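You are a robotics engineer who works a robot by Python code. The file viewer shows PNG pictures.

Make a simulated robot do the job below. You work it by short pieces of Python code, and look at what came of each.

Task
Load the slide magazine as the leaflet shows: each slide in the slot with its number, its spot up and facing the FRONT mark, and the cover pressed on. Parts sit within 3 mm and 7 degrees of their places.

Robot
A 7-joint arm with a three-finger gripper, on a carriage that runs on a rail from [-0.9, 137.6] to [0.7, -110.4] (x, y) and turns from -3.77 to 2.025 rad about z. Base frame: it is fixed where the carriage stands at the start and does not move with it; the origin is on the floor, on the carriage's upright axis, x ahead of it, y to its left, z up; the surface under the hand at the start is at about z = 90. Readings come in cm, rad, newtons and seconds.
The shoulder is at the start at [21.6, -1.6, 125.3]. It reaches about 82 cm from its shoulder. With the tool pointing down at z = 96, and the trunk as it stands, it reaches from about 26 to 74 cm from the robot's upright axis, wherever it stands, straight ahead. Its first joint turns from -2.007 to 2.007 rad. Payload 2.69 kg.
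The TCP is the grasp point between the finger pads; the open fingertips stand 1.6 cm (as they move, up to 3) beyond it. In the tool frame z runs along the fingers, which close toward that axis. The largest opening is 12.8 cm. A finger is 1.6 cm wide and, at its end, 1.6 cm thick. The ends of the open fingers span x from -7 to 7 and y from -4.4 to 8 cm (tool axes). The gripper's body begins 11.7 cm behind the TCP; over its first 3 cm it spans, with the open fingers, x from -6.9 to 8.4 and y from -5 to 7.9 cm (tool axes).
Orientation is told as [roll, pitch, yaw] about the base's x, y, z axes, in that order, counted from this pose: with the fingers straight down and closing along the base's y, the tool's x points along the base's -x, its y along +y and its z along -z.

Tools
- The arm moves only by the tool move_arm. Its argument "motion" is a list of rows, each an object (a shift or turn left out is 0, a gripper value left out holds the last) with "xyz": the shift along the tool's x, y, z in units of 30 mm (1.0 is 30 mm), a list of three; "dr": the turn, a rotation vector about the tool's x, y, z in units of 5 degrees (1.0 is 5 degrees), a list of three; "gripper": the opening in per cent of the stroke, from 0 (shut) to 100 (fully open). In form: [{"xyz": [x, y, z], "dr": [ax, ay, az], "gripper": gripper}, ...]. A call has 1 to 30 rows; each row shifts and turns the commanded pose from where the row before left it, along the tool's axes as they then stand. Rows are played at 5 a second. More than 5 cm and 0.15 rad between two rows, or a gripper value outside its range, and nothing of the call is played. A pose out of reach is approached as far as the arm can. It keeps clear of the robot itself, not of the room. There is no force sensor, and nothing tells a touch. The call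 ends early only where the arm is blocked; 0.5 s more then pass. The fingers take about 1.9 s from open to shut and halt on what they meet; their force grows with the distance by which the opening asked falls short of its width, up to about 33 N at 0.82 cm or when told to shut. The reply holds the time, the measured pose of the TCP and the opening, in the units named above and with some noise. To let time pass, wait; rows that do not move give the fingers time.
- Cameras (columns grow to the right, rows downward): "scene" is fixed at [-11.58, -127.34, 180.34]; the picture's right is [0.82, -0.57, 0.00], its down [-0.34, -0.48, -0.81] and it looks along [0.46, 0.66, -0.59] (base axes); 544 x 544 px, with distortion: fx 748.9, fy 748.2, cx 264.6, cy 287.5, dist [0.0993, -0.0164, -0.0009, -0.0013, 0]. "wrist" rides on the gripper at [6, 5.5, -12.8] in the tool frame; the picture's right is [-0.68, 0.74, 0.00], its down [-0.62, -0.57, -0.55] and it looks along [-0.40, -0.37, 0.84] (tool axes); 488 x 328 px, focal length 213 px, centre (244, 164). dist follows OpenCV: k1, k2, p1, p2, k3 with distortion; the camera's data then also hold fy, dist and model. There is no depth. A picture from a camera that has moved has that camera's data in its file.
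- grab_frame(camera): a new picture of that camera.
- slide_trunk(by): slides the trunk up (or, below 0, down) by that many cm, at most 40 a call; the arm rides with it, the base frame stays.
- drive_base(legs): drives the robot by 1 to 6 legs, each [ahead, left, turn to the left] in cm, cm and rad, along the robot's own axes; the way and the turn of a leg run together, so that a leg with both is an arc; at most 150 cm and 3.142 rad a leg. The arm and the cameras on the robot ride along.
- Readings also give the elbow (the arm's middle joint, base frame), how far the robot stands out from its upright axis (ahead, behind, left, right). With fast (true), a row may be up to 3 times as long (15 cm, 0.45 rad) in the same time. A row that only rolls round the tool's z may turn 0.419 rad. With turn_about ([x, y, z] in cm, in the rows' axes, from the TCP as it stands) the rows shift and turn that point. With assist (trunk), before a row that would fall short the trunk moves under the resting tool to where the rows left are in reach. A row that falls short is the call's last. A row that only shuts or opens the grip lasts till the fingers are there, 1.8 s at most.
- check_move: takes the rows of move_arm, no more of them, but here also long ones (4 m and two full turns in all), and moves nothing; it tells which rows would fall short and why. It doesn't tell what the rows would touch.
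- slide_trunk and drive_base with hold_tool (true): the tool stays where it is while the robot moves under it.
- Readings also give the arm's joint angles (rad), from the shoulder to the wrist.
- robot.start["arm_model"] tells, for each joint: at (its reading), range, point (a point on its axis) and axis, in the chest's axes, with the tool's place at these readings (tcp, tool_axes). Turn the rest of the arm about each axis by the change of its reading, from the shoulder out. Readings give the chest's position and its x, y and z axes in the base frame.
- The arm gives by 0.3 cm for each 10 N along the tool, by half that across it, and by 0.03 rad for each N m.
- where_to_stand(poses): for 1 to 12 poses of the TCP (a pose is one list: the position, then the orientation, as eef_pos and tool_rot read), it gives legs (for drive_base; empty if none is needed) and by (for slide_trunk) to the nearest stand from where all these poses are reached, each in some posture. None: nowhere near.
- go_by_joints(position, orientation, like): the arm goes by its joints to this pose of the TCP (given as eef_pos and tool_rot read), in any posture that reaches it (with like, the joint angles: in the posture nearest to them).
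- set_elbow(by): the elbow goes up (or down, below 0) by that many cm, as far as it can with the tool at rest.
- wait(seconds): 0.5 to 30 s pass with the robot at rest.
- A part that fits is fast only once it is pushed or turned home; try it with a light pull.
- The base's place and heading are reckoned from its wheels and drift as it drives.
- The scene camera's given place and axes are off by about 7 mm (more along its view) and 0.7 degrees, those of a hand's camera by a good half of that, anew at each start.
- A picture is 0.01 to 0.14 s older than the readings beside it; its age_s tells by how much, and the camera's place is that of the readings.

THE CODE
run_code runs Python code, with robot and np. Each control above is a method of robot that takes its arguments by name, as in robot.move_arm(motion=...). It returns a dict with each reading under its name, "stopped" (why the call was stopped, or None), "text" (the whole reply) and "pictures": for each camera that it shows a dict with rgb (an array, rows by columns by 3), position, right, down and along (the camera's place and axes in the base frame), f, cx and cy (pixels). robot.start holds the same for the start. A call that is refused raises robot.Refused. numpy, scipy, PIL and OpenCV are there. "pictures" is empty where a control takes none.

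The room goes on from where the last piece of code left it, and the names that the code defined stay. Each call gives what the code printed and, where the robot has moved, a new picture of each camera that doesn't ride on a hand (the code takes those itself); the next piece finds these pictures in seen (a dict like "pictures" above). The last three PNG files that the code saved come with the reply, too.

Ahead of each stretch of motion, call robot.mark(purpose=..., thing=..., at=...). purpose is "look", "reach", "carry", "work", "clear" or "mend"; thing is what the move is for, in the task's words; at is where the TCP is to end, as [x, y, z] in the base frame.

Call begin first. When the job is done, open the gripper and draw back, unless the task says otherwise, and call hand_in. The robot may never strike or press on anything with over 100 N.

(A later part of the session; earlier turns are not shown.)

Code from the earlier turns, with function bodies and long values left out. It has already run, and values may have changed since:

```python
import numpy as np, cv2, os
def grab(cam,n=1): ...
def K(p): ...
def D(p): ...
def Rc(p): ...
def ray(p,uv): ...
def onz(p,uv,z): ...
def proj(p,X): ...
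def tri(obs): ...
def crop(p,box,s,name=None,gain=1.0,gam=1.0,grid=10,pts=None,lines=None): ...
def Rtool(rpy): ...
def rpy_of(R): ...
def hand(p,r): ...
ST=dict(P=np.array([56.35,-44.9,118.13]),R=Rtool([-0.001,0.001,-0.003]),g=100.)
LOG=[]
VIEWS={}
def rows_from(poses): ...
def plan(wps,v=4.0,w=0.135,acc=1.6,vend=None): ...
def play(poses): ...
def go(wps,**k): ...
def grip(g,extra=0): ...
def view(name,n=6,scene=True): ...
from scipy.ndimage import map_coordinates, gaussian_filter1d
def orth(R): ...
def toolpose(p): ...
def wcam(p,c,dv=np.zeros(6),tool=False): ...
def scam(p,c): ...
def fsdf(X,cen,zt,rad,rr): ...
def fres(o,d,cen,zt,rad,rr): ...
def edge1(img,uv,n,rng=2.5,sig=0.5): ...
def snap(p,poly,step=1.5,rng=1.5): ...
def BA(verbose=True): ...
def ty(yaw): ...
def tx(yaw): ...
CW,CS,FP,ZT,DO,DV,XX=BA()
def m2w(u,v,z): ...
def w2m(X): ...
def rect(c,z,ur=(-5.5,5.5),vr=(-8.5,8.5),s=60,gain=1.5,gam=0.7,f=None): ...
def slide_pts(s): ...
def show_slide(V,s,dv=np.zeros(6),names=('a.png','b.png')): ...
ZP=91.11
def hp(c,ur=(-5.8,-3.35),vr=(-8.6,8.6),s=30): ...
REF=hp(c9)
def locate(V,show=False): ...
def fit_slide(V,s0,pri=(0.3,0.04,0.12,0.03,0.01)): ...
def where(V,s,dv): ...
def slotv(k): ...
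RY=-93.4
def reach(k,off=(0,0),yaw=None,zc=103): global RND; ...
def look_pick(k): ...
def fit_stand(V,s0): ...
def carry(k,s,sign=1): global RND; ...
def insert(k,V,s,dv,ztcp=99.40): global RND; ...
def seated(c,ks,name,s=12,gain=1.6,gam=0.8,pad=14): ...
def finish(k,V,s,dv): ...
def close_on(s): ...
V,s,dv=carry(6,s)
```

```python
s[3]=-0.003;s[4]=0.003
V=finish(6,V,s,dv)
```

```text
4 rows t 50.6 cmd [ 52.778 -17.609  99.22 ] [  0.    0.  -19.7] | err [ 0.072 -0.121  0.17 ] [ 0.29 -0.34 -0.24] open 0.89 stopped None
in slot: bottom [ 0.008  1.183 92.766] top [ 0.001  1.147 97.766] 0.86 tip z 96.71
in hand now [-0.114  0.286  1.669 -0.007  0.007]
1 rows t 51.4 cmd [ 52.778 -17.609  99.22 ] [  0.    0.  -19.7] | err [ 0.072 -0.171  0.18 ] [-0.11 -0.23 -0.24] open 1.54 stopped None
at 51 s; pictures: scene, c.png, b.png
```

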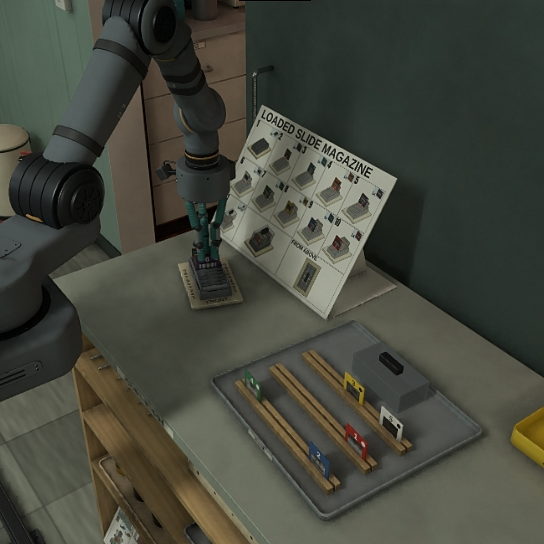

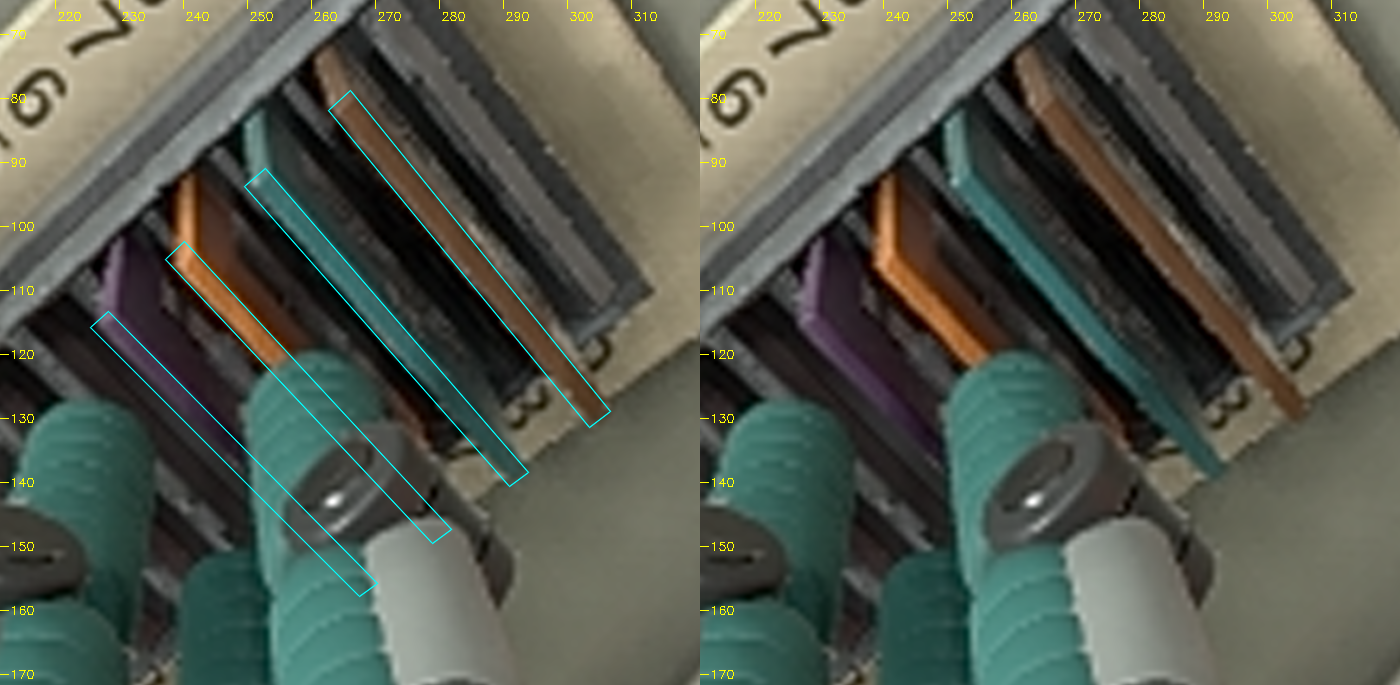

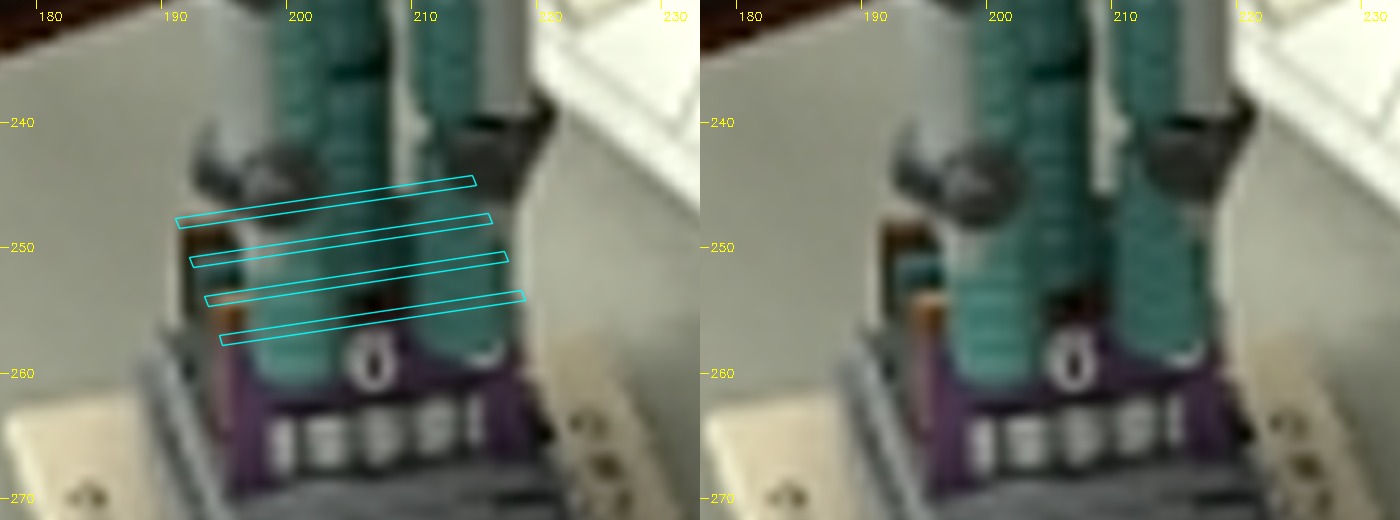

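```python
V,s=reach(5,off=(0.0,0.0))
seated(scam(V['scene'],CS),[9,8,7,6],'b.png',s=14)
```

```text
22 rows t 56.3 cmd [ 53.041 -71.363  97.36 ] [  0.    0.  -93.4] | err [-0.101 -0.057 -0.06 ] [ 0.    0.23 -0.11] open 3.33 stopped None
TP err [-0.152 -0.08  -0.056] [ -0.007   0.275 -93.591] expected [0.083 0.436 1.584 0.    0.   ] seen [0.023 0.436 1.584 0.    0.   ]
at 56 s; pictures: scene, a.png, b.png
```

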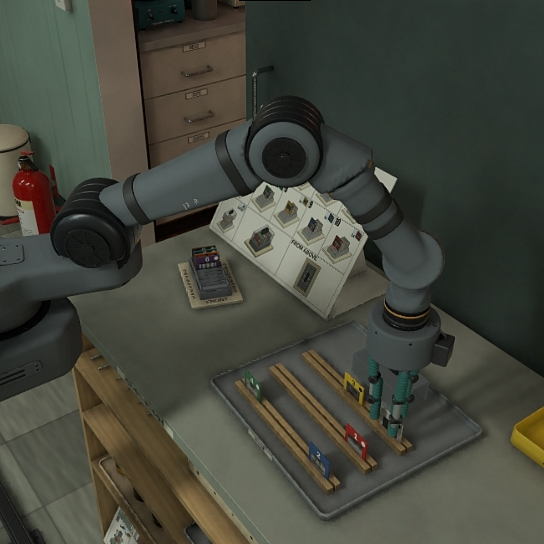

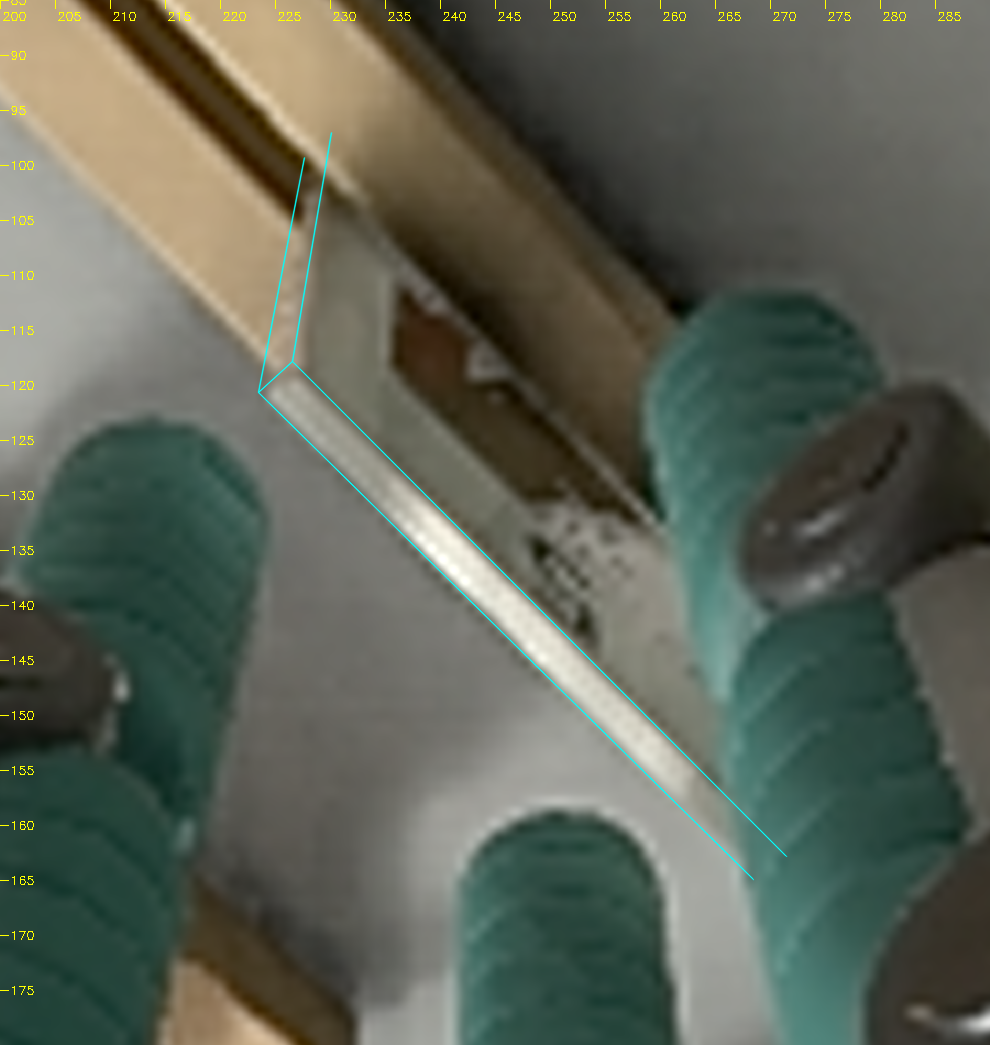

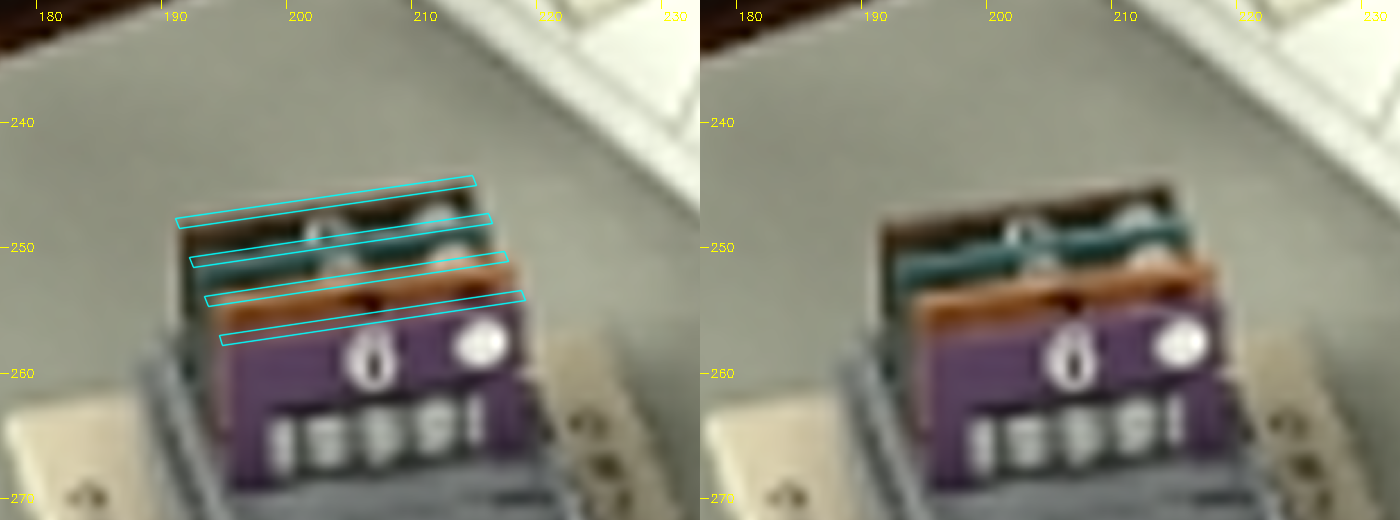

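```python
close_on(s)
V,s,dv=carry(5,s)
crop(V,(140,20,330,180),7,'c.png',gain=1.8)
```

```text
2 rows t 57.3 cmd [ 53.197 -71.372  97.36 ] [  0.    0.  -93.4] | err [-0.127 -0.058  0.13 ] [ 0.06  0.23 -0.11] open 0.88 stopped None
19 rows t 61.6 cmd [ 52.599 -18.728 101.25 ] [  0.    0.  -19.7] | err [-0.039 -0.042  0.11 ] [ 0.17  0.11 -0.41] open 0.88 stopped None
slide in hand [ 0.007  0.264  1.57   0.005 -0.003] dv [0.015 0.032 0.059 0.    0.    0.002] 0.69 
bottom [-0.112 -0.036 94.805] top [-0.107 -0.024 99.805] yaw -0.11 target v -0.04
at 62 s; pictures: scene, a.png, b.png, c.png
```

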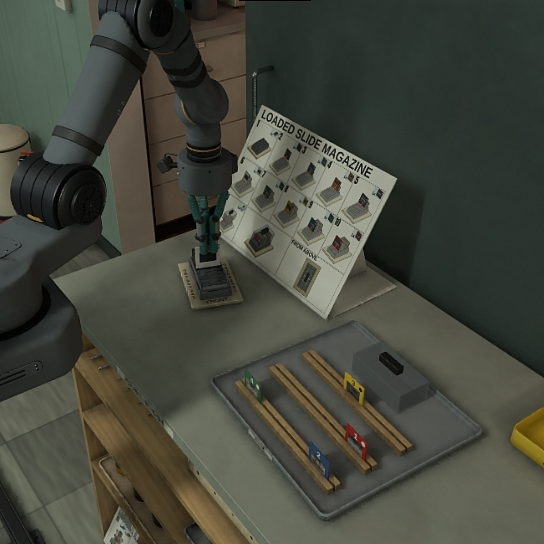

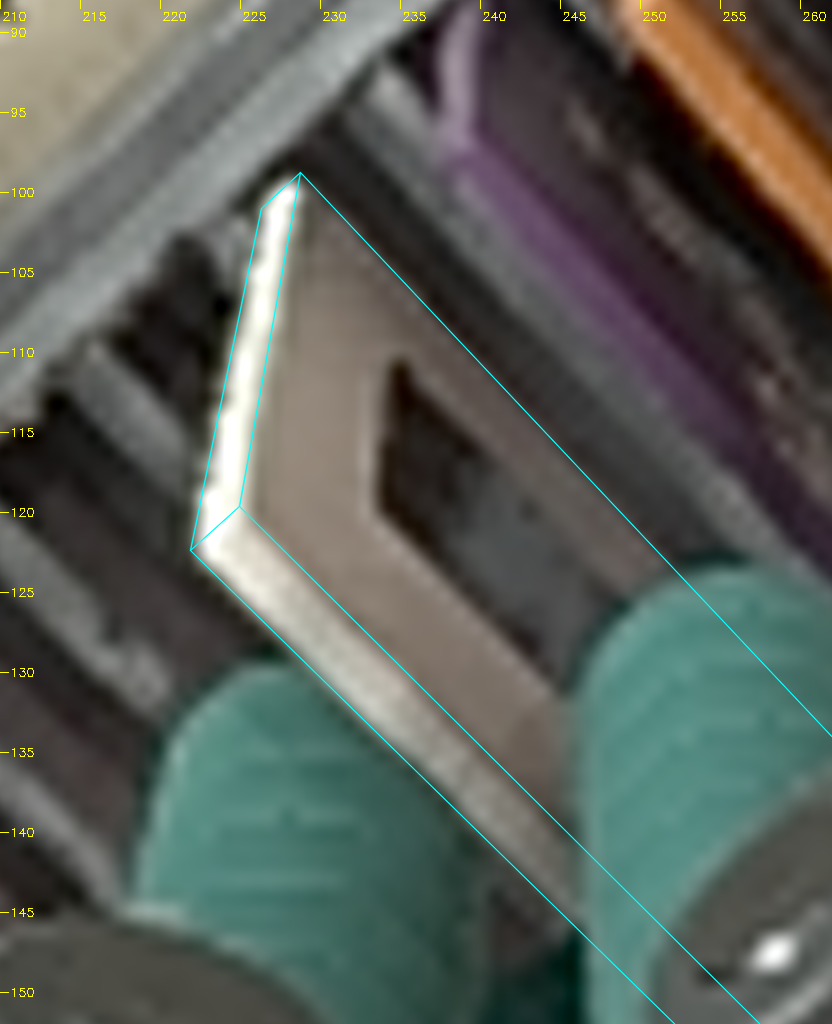

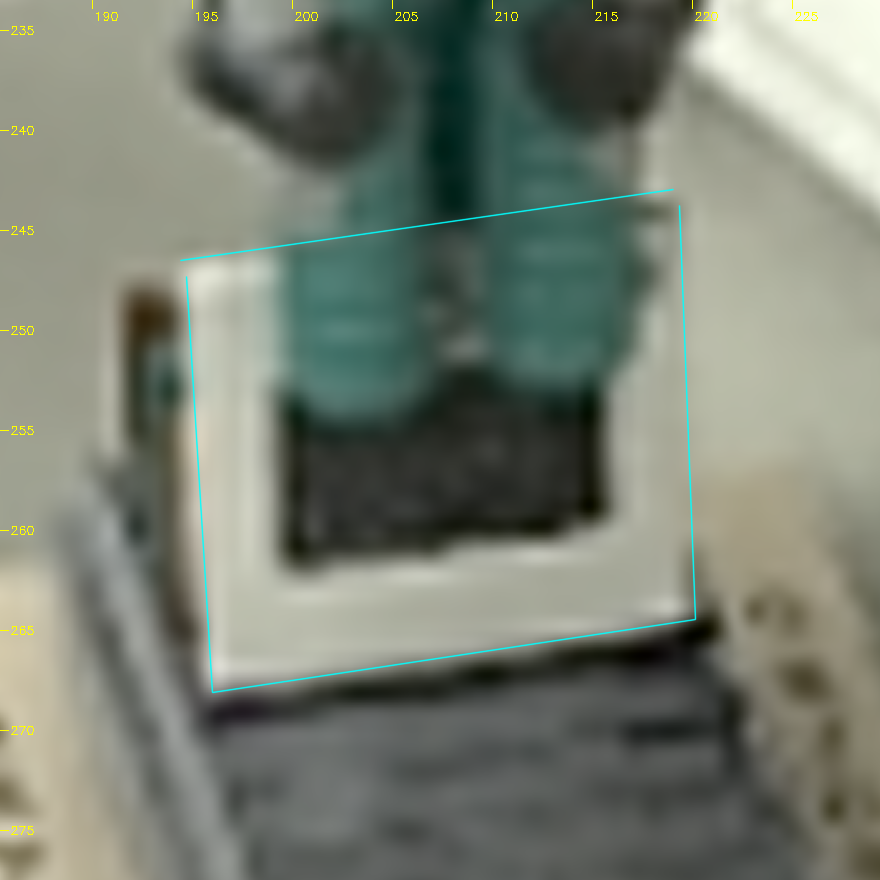

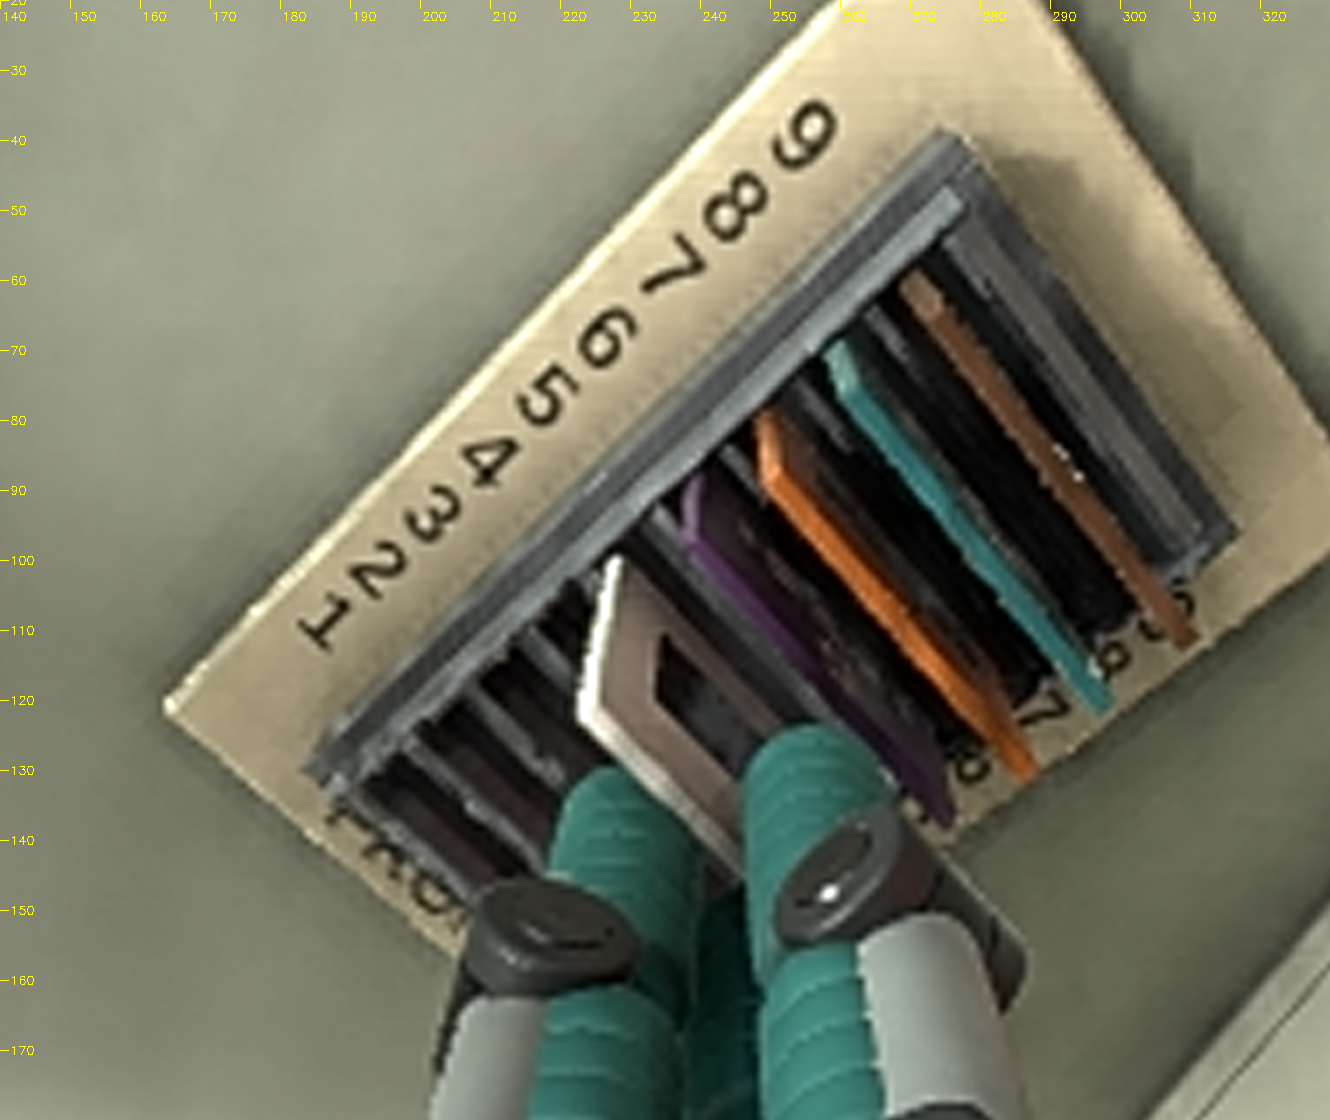

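```python
def hp2(c,ur=(-5.8,-3.35),vr=(-8.6,8.6),s=30):
    U,Vv=np.meshgrid(np.arange(ur[0],ur[1],1/s),np.arange(vr[1],vr[0],-1/s))
    uv=proj(c,m2w(U,Vv,np.full(U.shape,ZP)).reshape(-1,3)).reshape(U.shape+(2,)).astype(np.float32)
    g=np.log(cv2.remap(c['rgb'][...,0].astype(np.float32),uv[...,0],uv[...,1],cv2.INTER_CUBIC,borderMode=cv2.BORDER_REPLICATE).clip(5,None))
    return cv2.GaussianBlur(g,(0,0),1.5)-cv2.GaussianBlur(g,(0,0),7),(uv[...,1]>8)
def locate(V):
    m=hp2(wcam(V,CW))[1].astype(float);Rf=REF*m
    def f(x):
        h=hp2(wcam(V,CW,np.r_[x[0],x[1],x[2],0,0,x[3]]))[0]*m
        a=(h*Rf).sum()/(h*h).sum()
        return np.r_[(a*h-Rf)[::2,::2].ravel(),x[2]*3.,x[3]*60]
    best=min(([dx,dy,0,0] for dx in np.arange(-.3,.31,.1) for dy in np.arange(-.3,.31,.1)),key=lambda x:(f(np.array(x))**2).sum())
    x=np.array(best,float);st=np.array([.02,.02,.03,.002])
    for _ in range(6):
        r0=f(x);J=np.array([(f(x+st*e)-f(x-st*e))/(2*st@e) for e in np.eye(4)]).T
        x=x-np.linalg.lstsq(J,r0,rcond=None)[0]
    return np.r_[x[:3],0,0,x[3]],1-(f(x)**2).sum()/(Rf[::2,::2]**2).sum()
dv,q=locate(V);print(dv,q,where(V,s,dv))
assert q>0.8
V=finish(5,V,s,dv)
```

```text
[0.014 0.022 0.03  0.    0.    0.002] 0.9301492226248684 (array([-0.11 , -0.045, 94.776]), array([-0.105, -0.033, 99.776]), np.float64(-0.13505434533078375))
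4 rows t 62.7 cmd [ 52.702 -18.76   99.274] [  0.    0.  -19.7] | err [ 0.068 -0.02   0.046] [ 0.17  0.23 -0.41] open 0.88 stopped None
in slot: bottom [ 0.089 -0.095 92.804] top [ 0.097 -0.085 97.804] 0.93 tip z 96.66
in hand now [ 0.044  0.274  1.584 -0.02   0.001]
1 rows t 63.2 cmd [ 52.702 -18.76   99.274] [  0.    0.  -19.7] | err [ 0.048 -0.01   0.066] [ 0.06  0.   -0.18] open 1.57 stopped None
at 63 s; pictures: scene, c.png, b.png
```

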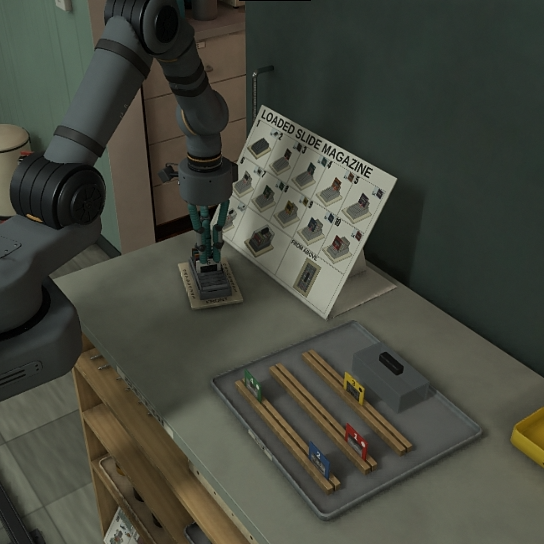

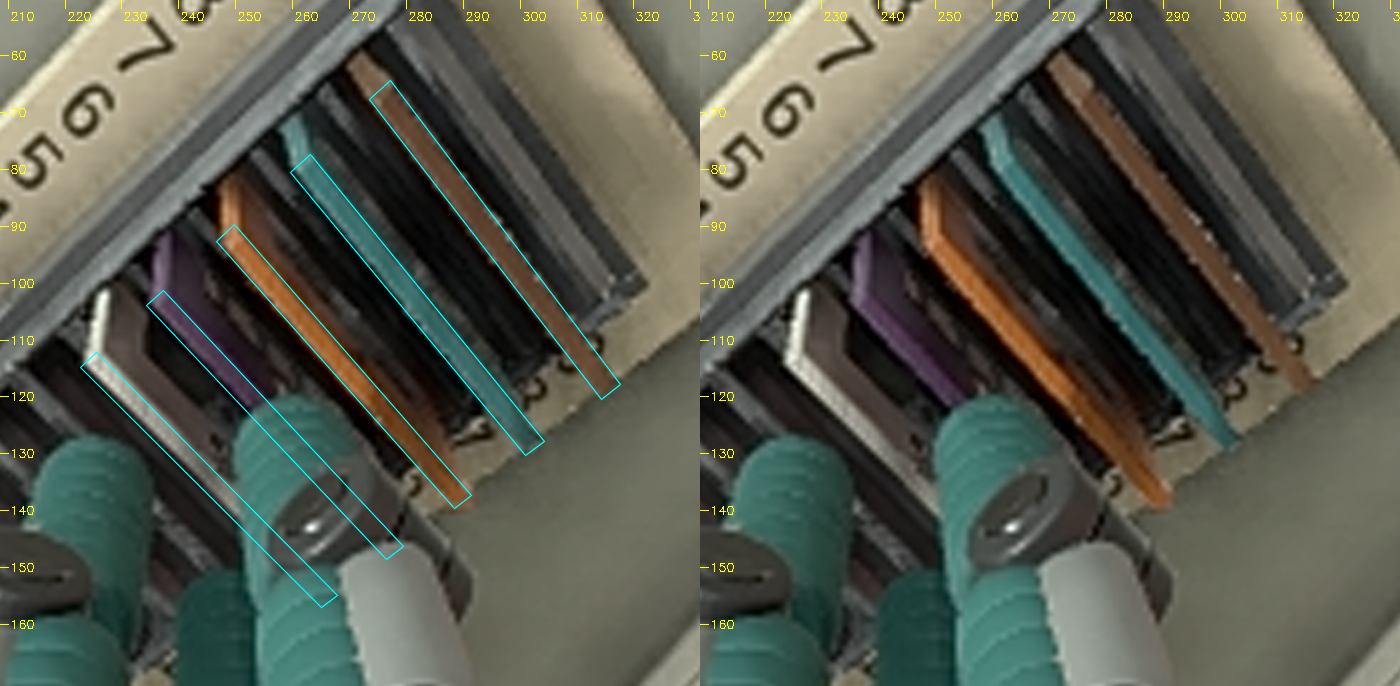

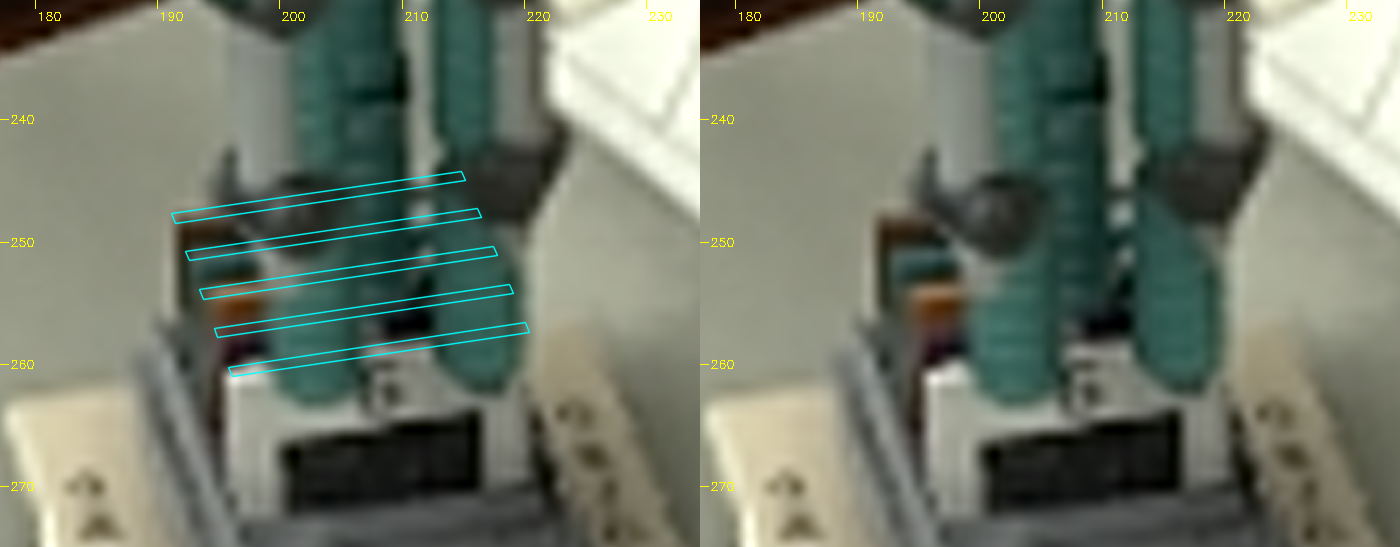

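```python
V,s=reach(4,off=(0.0,0.0))
seated(scam(V['scene'],CS),range(5,10),'b.png',s=14)
```

```text
17 rows t 67.1 cmd [ 40.261 -51.653  97.36 ] [  0.    0.  -93.4] | err [-0.041 -0.327 -0.1  ] [ 0.    0.17 -0.22] open 3.25 stopped None
TP err [-0.038 -0.279 -0.103] [ -0.034   0.142 -93.588] expected [0.278 0.311 1.538 0.    0.   ] seen [0.258 0.151 1.538 0.    0.   ]
at 67 s; pictures: scene, a.png, b.png
```

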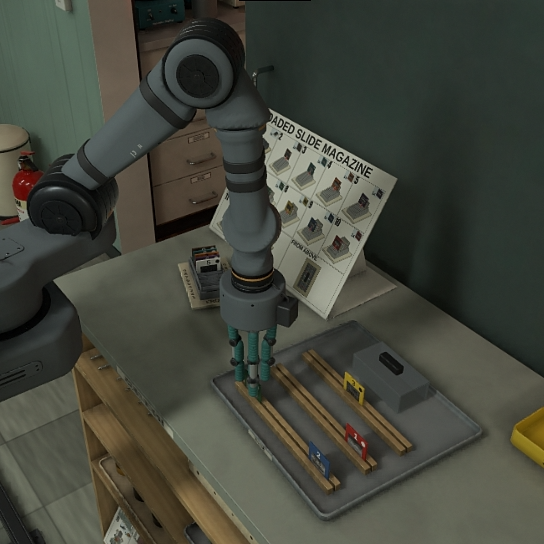

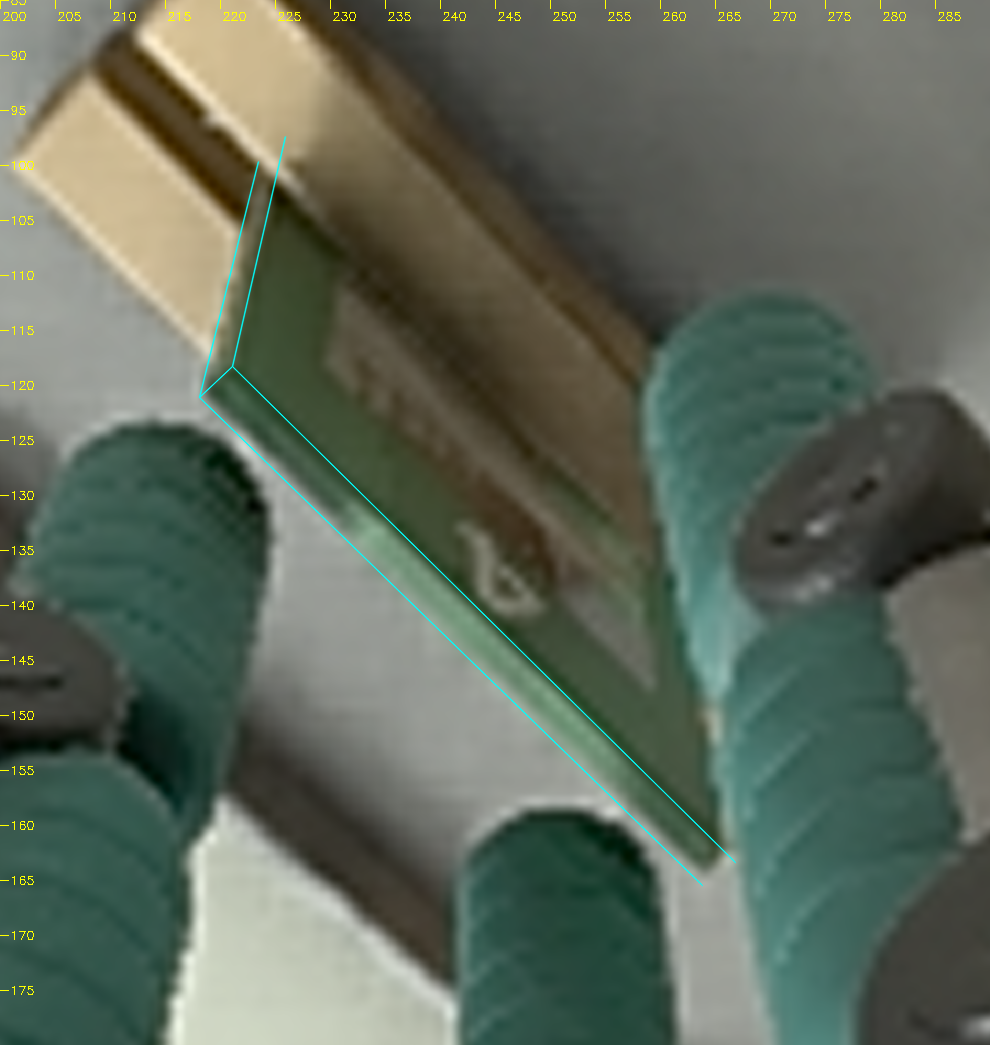

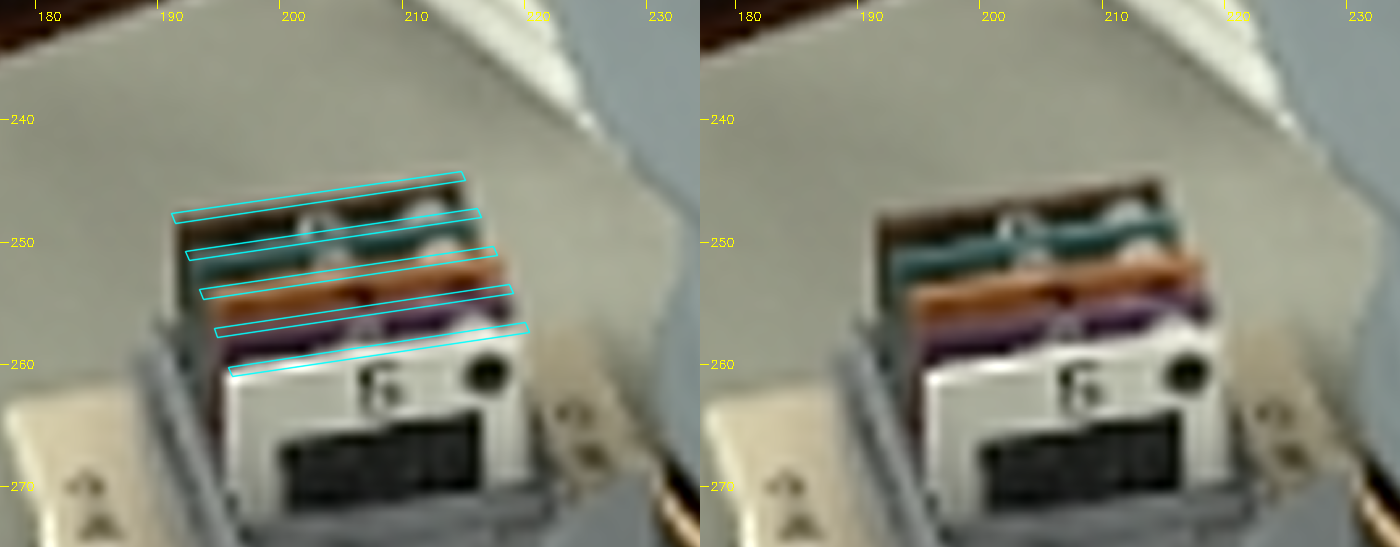

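```python
def close_on(s):
    dx=s[0]*0.8 if abs(s[0])>0.15 else 0;dy=s[1]-0.28 if abs(s[1]-0.28)>0.08 else 0
    d=dx*ST['R'][:,0]+dy*ST['R'][:,1]
    if dx or dy: r=play([(ST['P']+d,ST['R'].copy(),20),(ST['P']+d,ST['R'].copy(),0)])
    else: r=grip(0)
    assert 0.8<r['opening']<1.05
    V=grab('wrist',6);V['r']=r
    s0=np.r_[s[0]-dx,0.27,s[2],0,0]
    c=wcam(V,CW,tool=True);img=np.sqrt(V['rgb'])
    G=np.sqrt(sum(cv2.Sobel(cv2.GaussianBlur(img[...,k],(0,0),0.4),cv2.CV_64F,*d)**2 for k in range(3) for d in [(1,0),(0,1)]))
    def sc(x):
        u=proj(c,slide_pts(s0+np.r_[x,0,0,0,0]));o=0
        for i,j in [(2,6),(0,4)]:
            q=u[i]+np.linspace(.05,.5,20)[:,None]*(u[j]-u[i]);o+=np.log(0.3+map_coordinates(G,[q[:,1],q[:,0]],order=1).mean())
        return o-0.5*(x/0.15)**2
    s0[0]+=max(np.arange(-.3,.31,.02),key=sc);print('gripped',s0)
    return s0
s[1]=0.17
s=close_on(s)
V,s,dv=carry(4,s)
crop(V,(150,10,340,170),7,'c.png',gain=1.8)
```

```text
2 rows t 68.1 cmd [ 40.163 -51.44   97.36 ] [  0.    0.  -93.4] | err [ 0.097 -0.23   0.01 ] [ 0.11  0.17 -0.22] open 0.9 stopped None
gripped [-0.068  0.27   1.538  0.     0.   ]
16 rows t 71.7 cmd [ 52.105 -19.825 101.25 ] [  0.    0.  -19.7] | err [ 0.095 -0.115  0.03 ] [ 0.29 -0.06 -0.24] open 0.9 stopped None
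slide in hand [-0.11   0.266  1.515  0.001  0.005] dv [0.001 0.026 0.017 0.    0.    0.001] 0.94 
bottom [ 0.066 -1.311 94.812] top [ 0.084 -1.323 99.812] yaw -0.06 target v -1.24
at 72 s; pictures: scene, a.png, b.png, c.png
```

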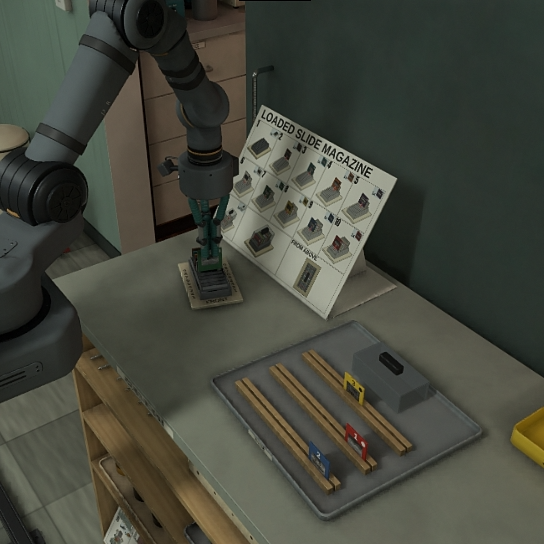

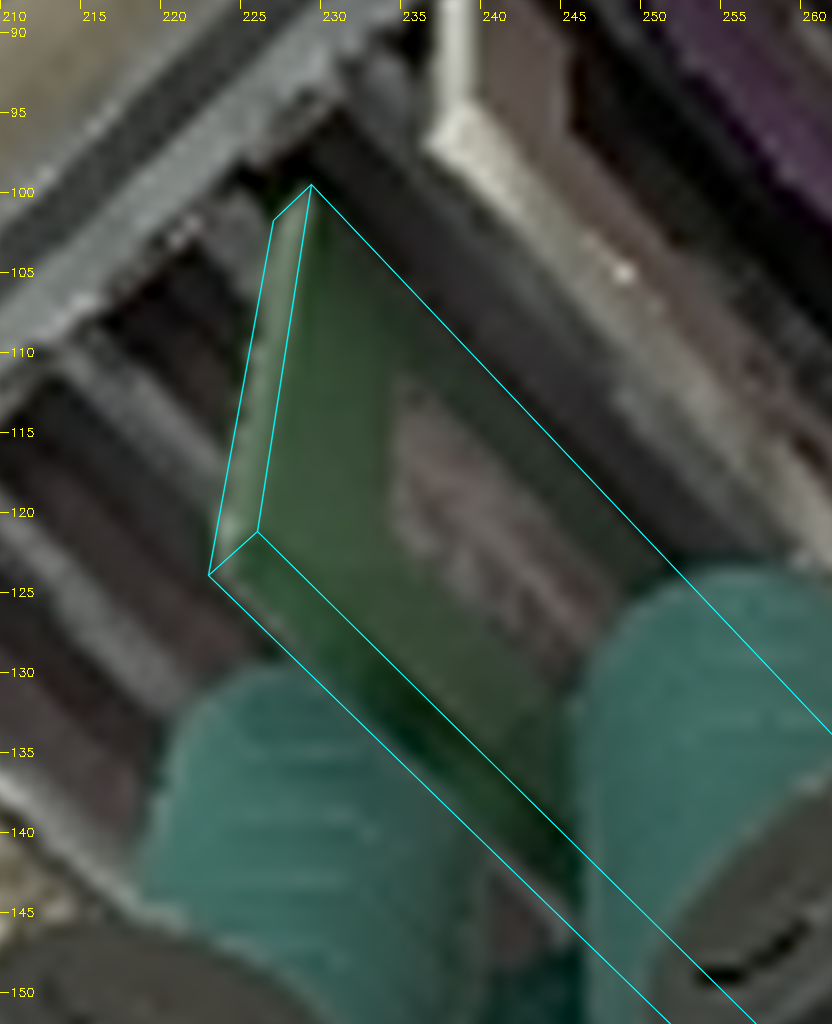

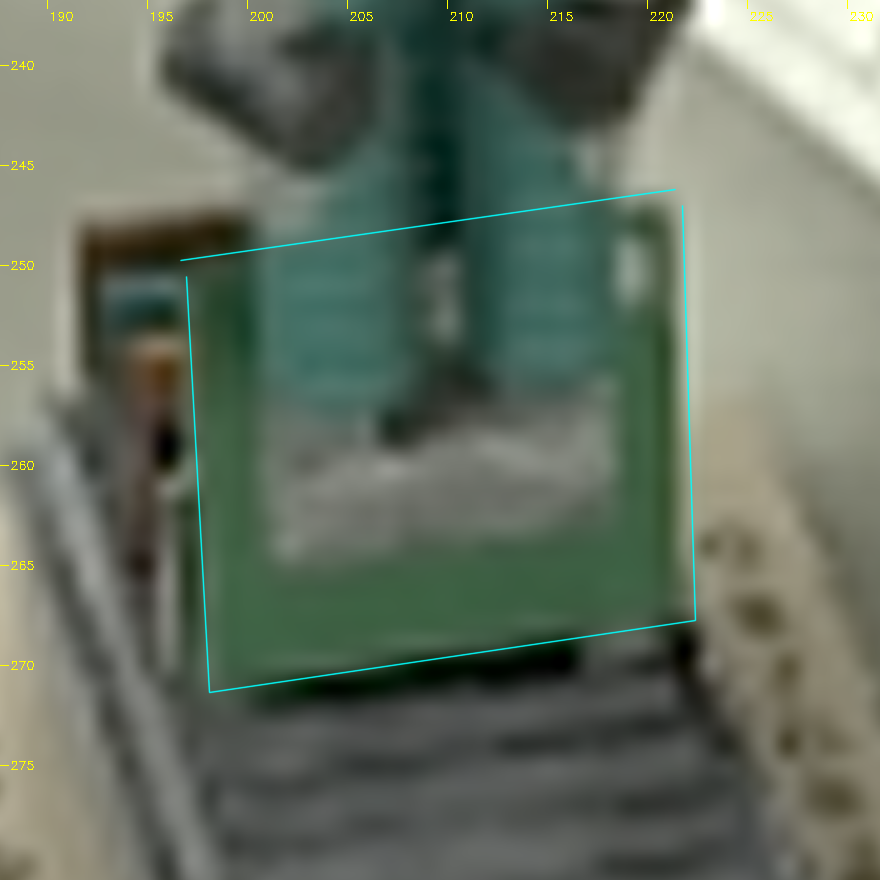

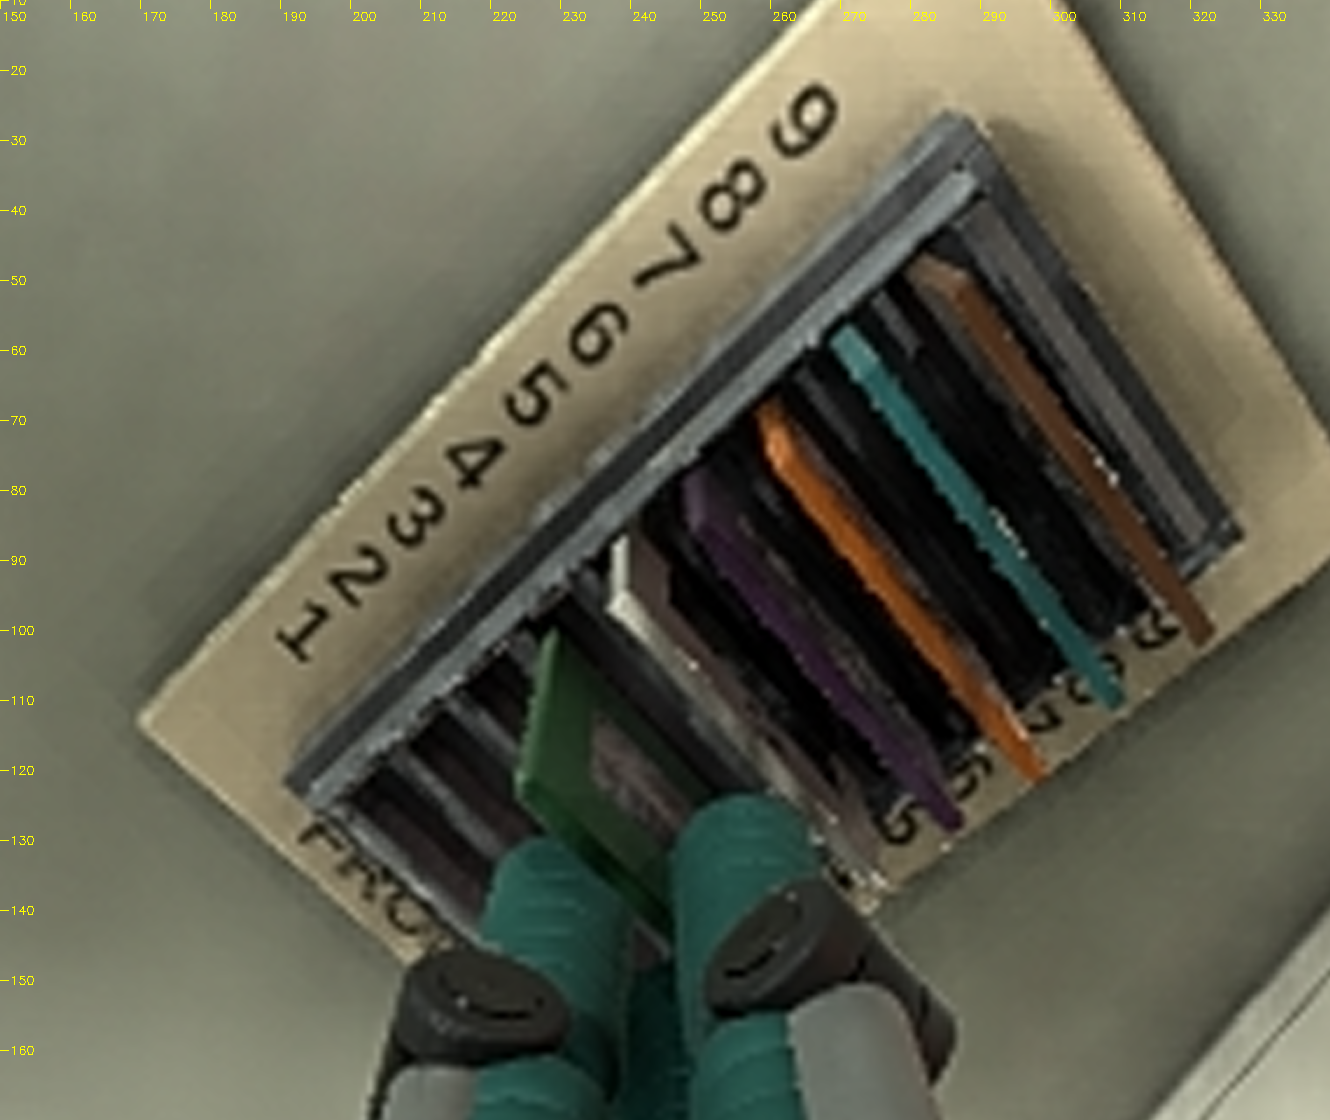

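```python
V=finish(4,V,s,dv)
```

```text
4 rows t 72.9 cmd [ 52.062 -19.734  99.295] [  0.    0.  -19.7] | err [ 0.188 -0.176  0.075] [ 0.17 -0.17 -0.24] open 0.9 stopped None
in slot: bottom [-0.018 -1.252 92.81 ] top [-0.003 -1.255 97.81 ] 0.94 tip z 96.61
in hand now [-0.091  0.28   1.546 -0.006  0.007]
1 rows t 73.4 cmd [ 52.062 -19.734  99.295] [  0.    0.  -19.7] | err [ 0.178 -0.186  0.075] [ 0.17 -0.17 -0.24] open 1.53 stopped None
at 73 s; pictures: scene, c.png, b.png
```

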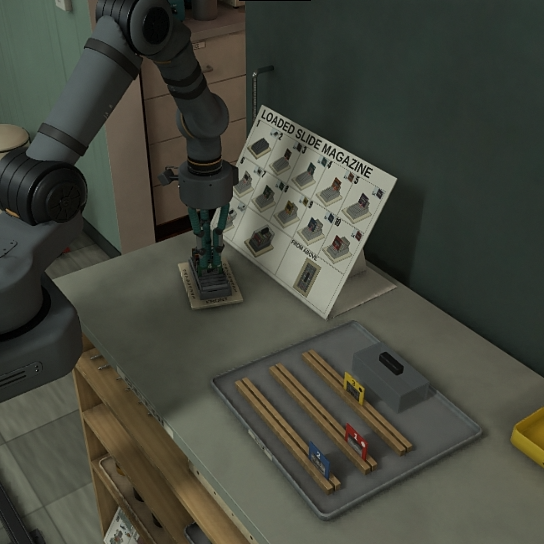

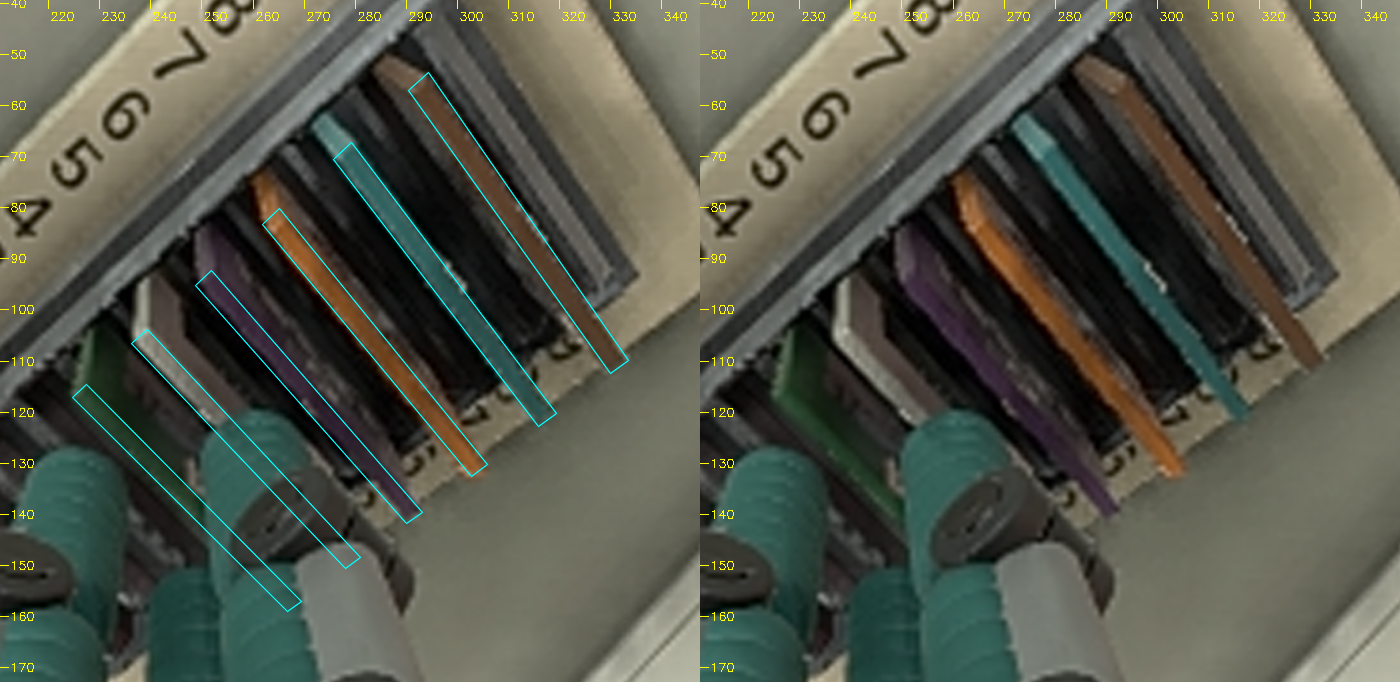

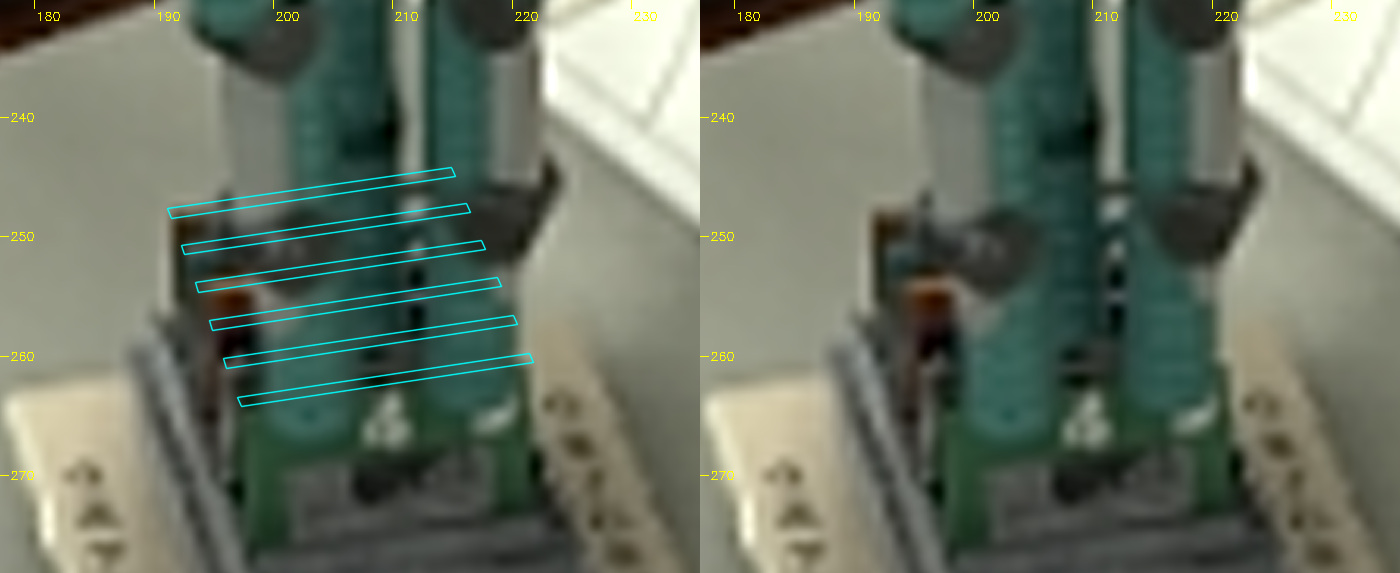

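```python
V,s=reach(3,off=(0.0,0.05))
seated(scam(V['scene'],CS),range(4,10),'b.png',s=14)
crop(V,(0,0,488,328),3,'c.png',gain=1.4,grid=50)
```

```text
19 rows t 78.4 cmd [ 53.641 -61.843  97.36 ] [  0.    0.  -93.4] | err [ 0.169 -0.087  0.29 ] [0.   0.17 0.07] open 3.28 stopped None
TP err [ 0.12  -0.167  0.282] [ -0.062   0.173 -93.349] expected [0.103 0.165 1.922 0.    0.   ] seen [-0.097  0.105  1.922  0.     0.   ]
at 78 s; pictures: scene, a.png, b.png, c.png
```

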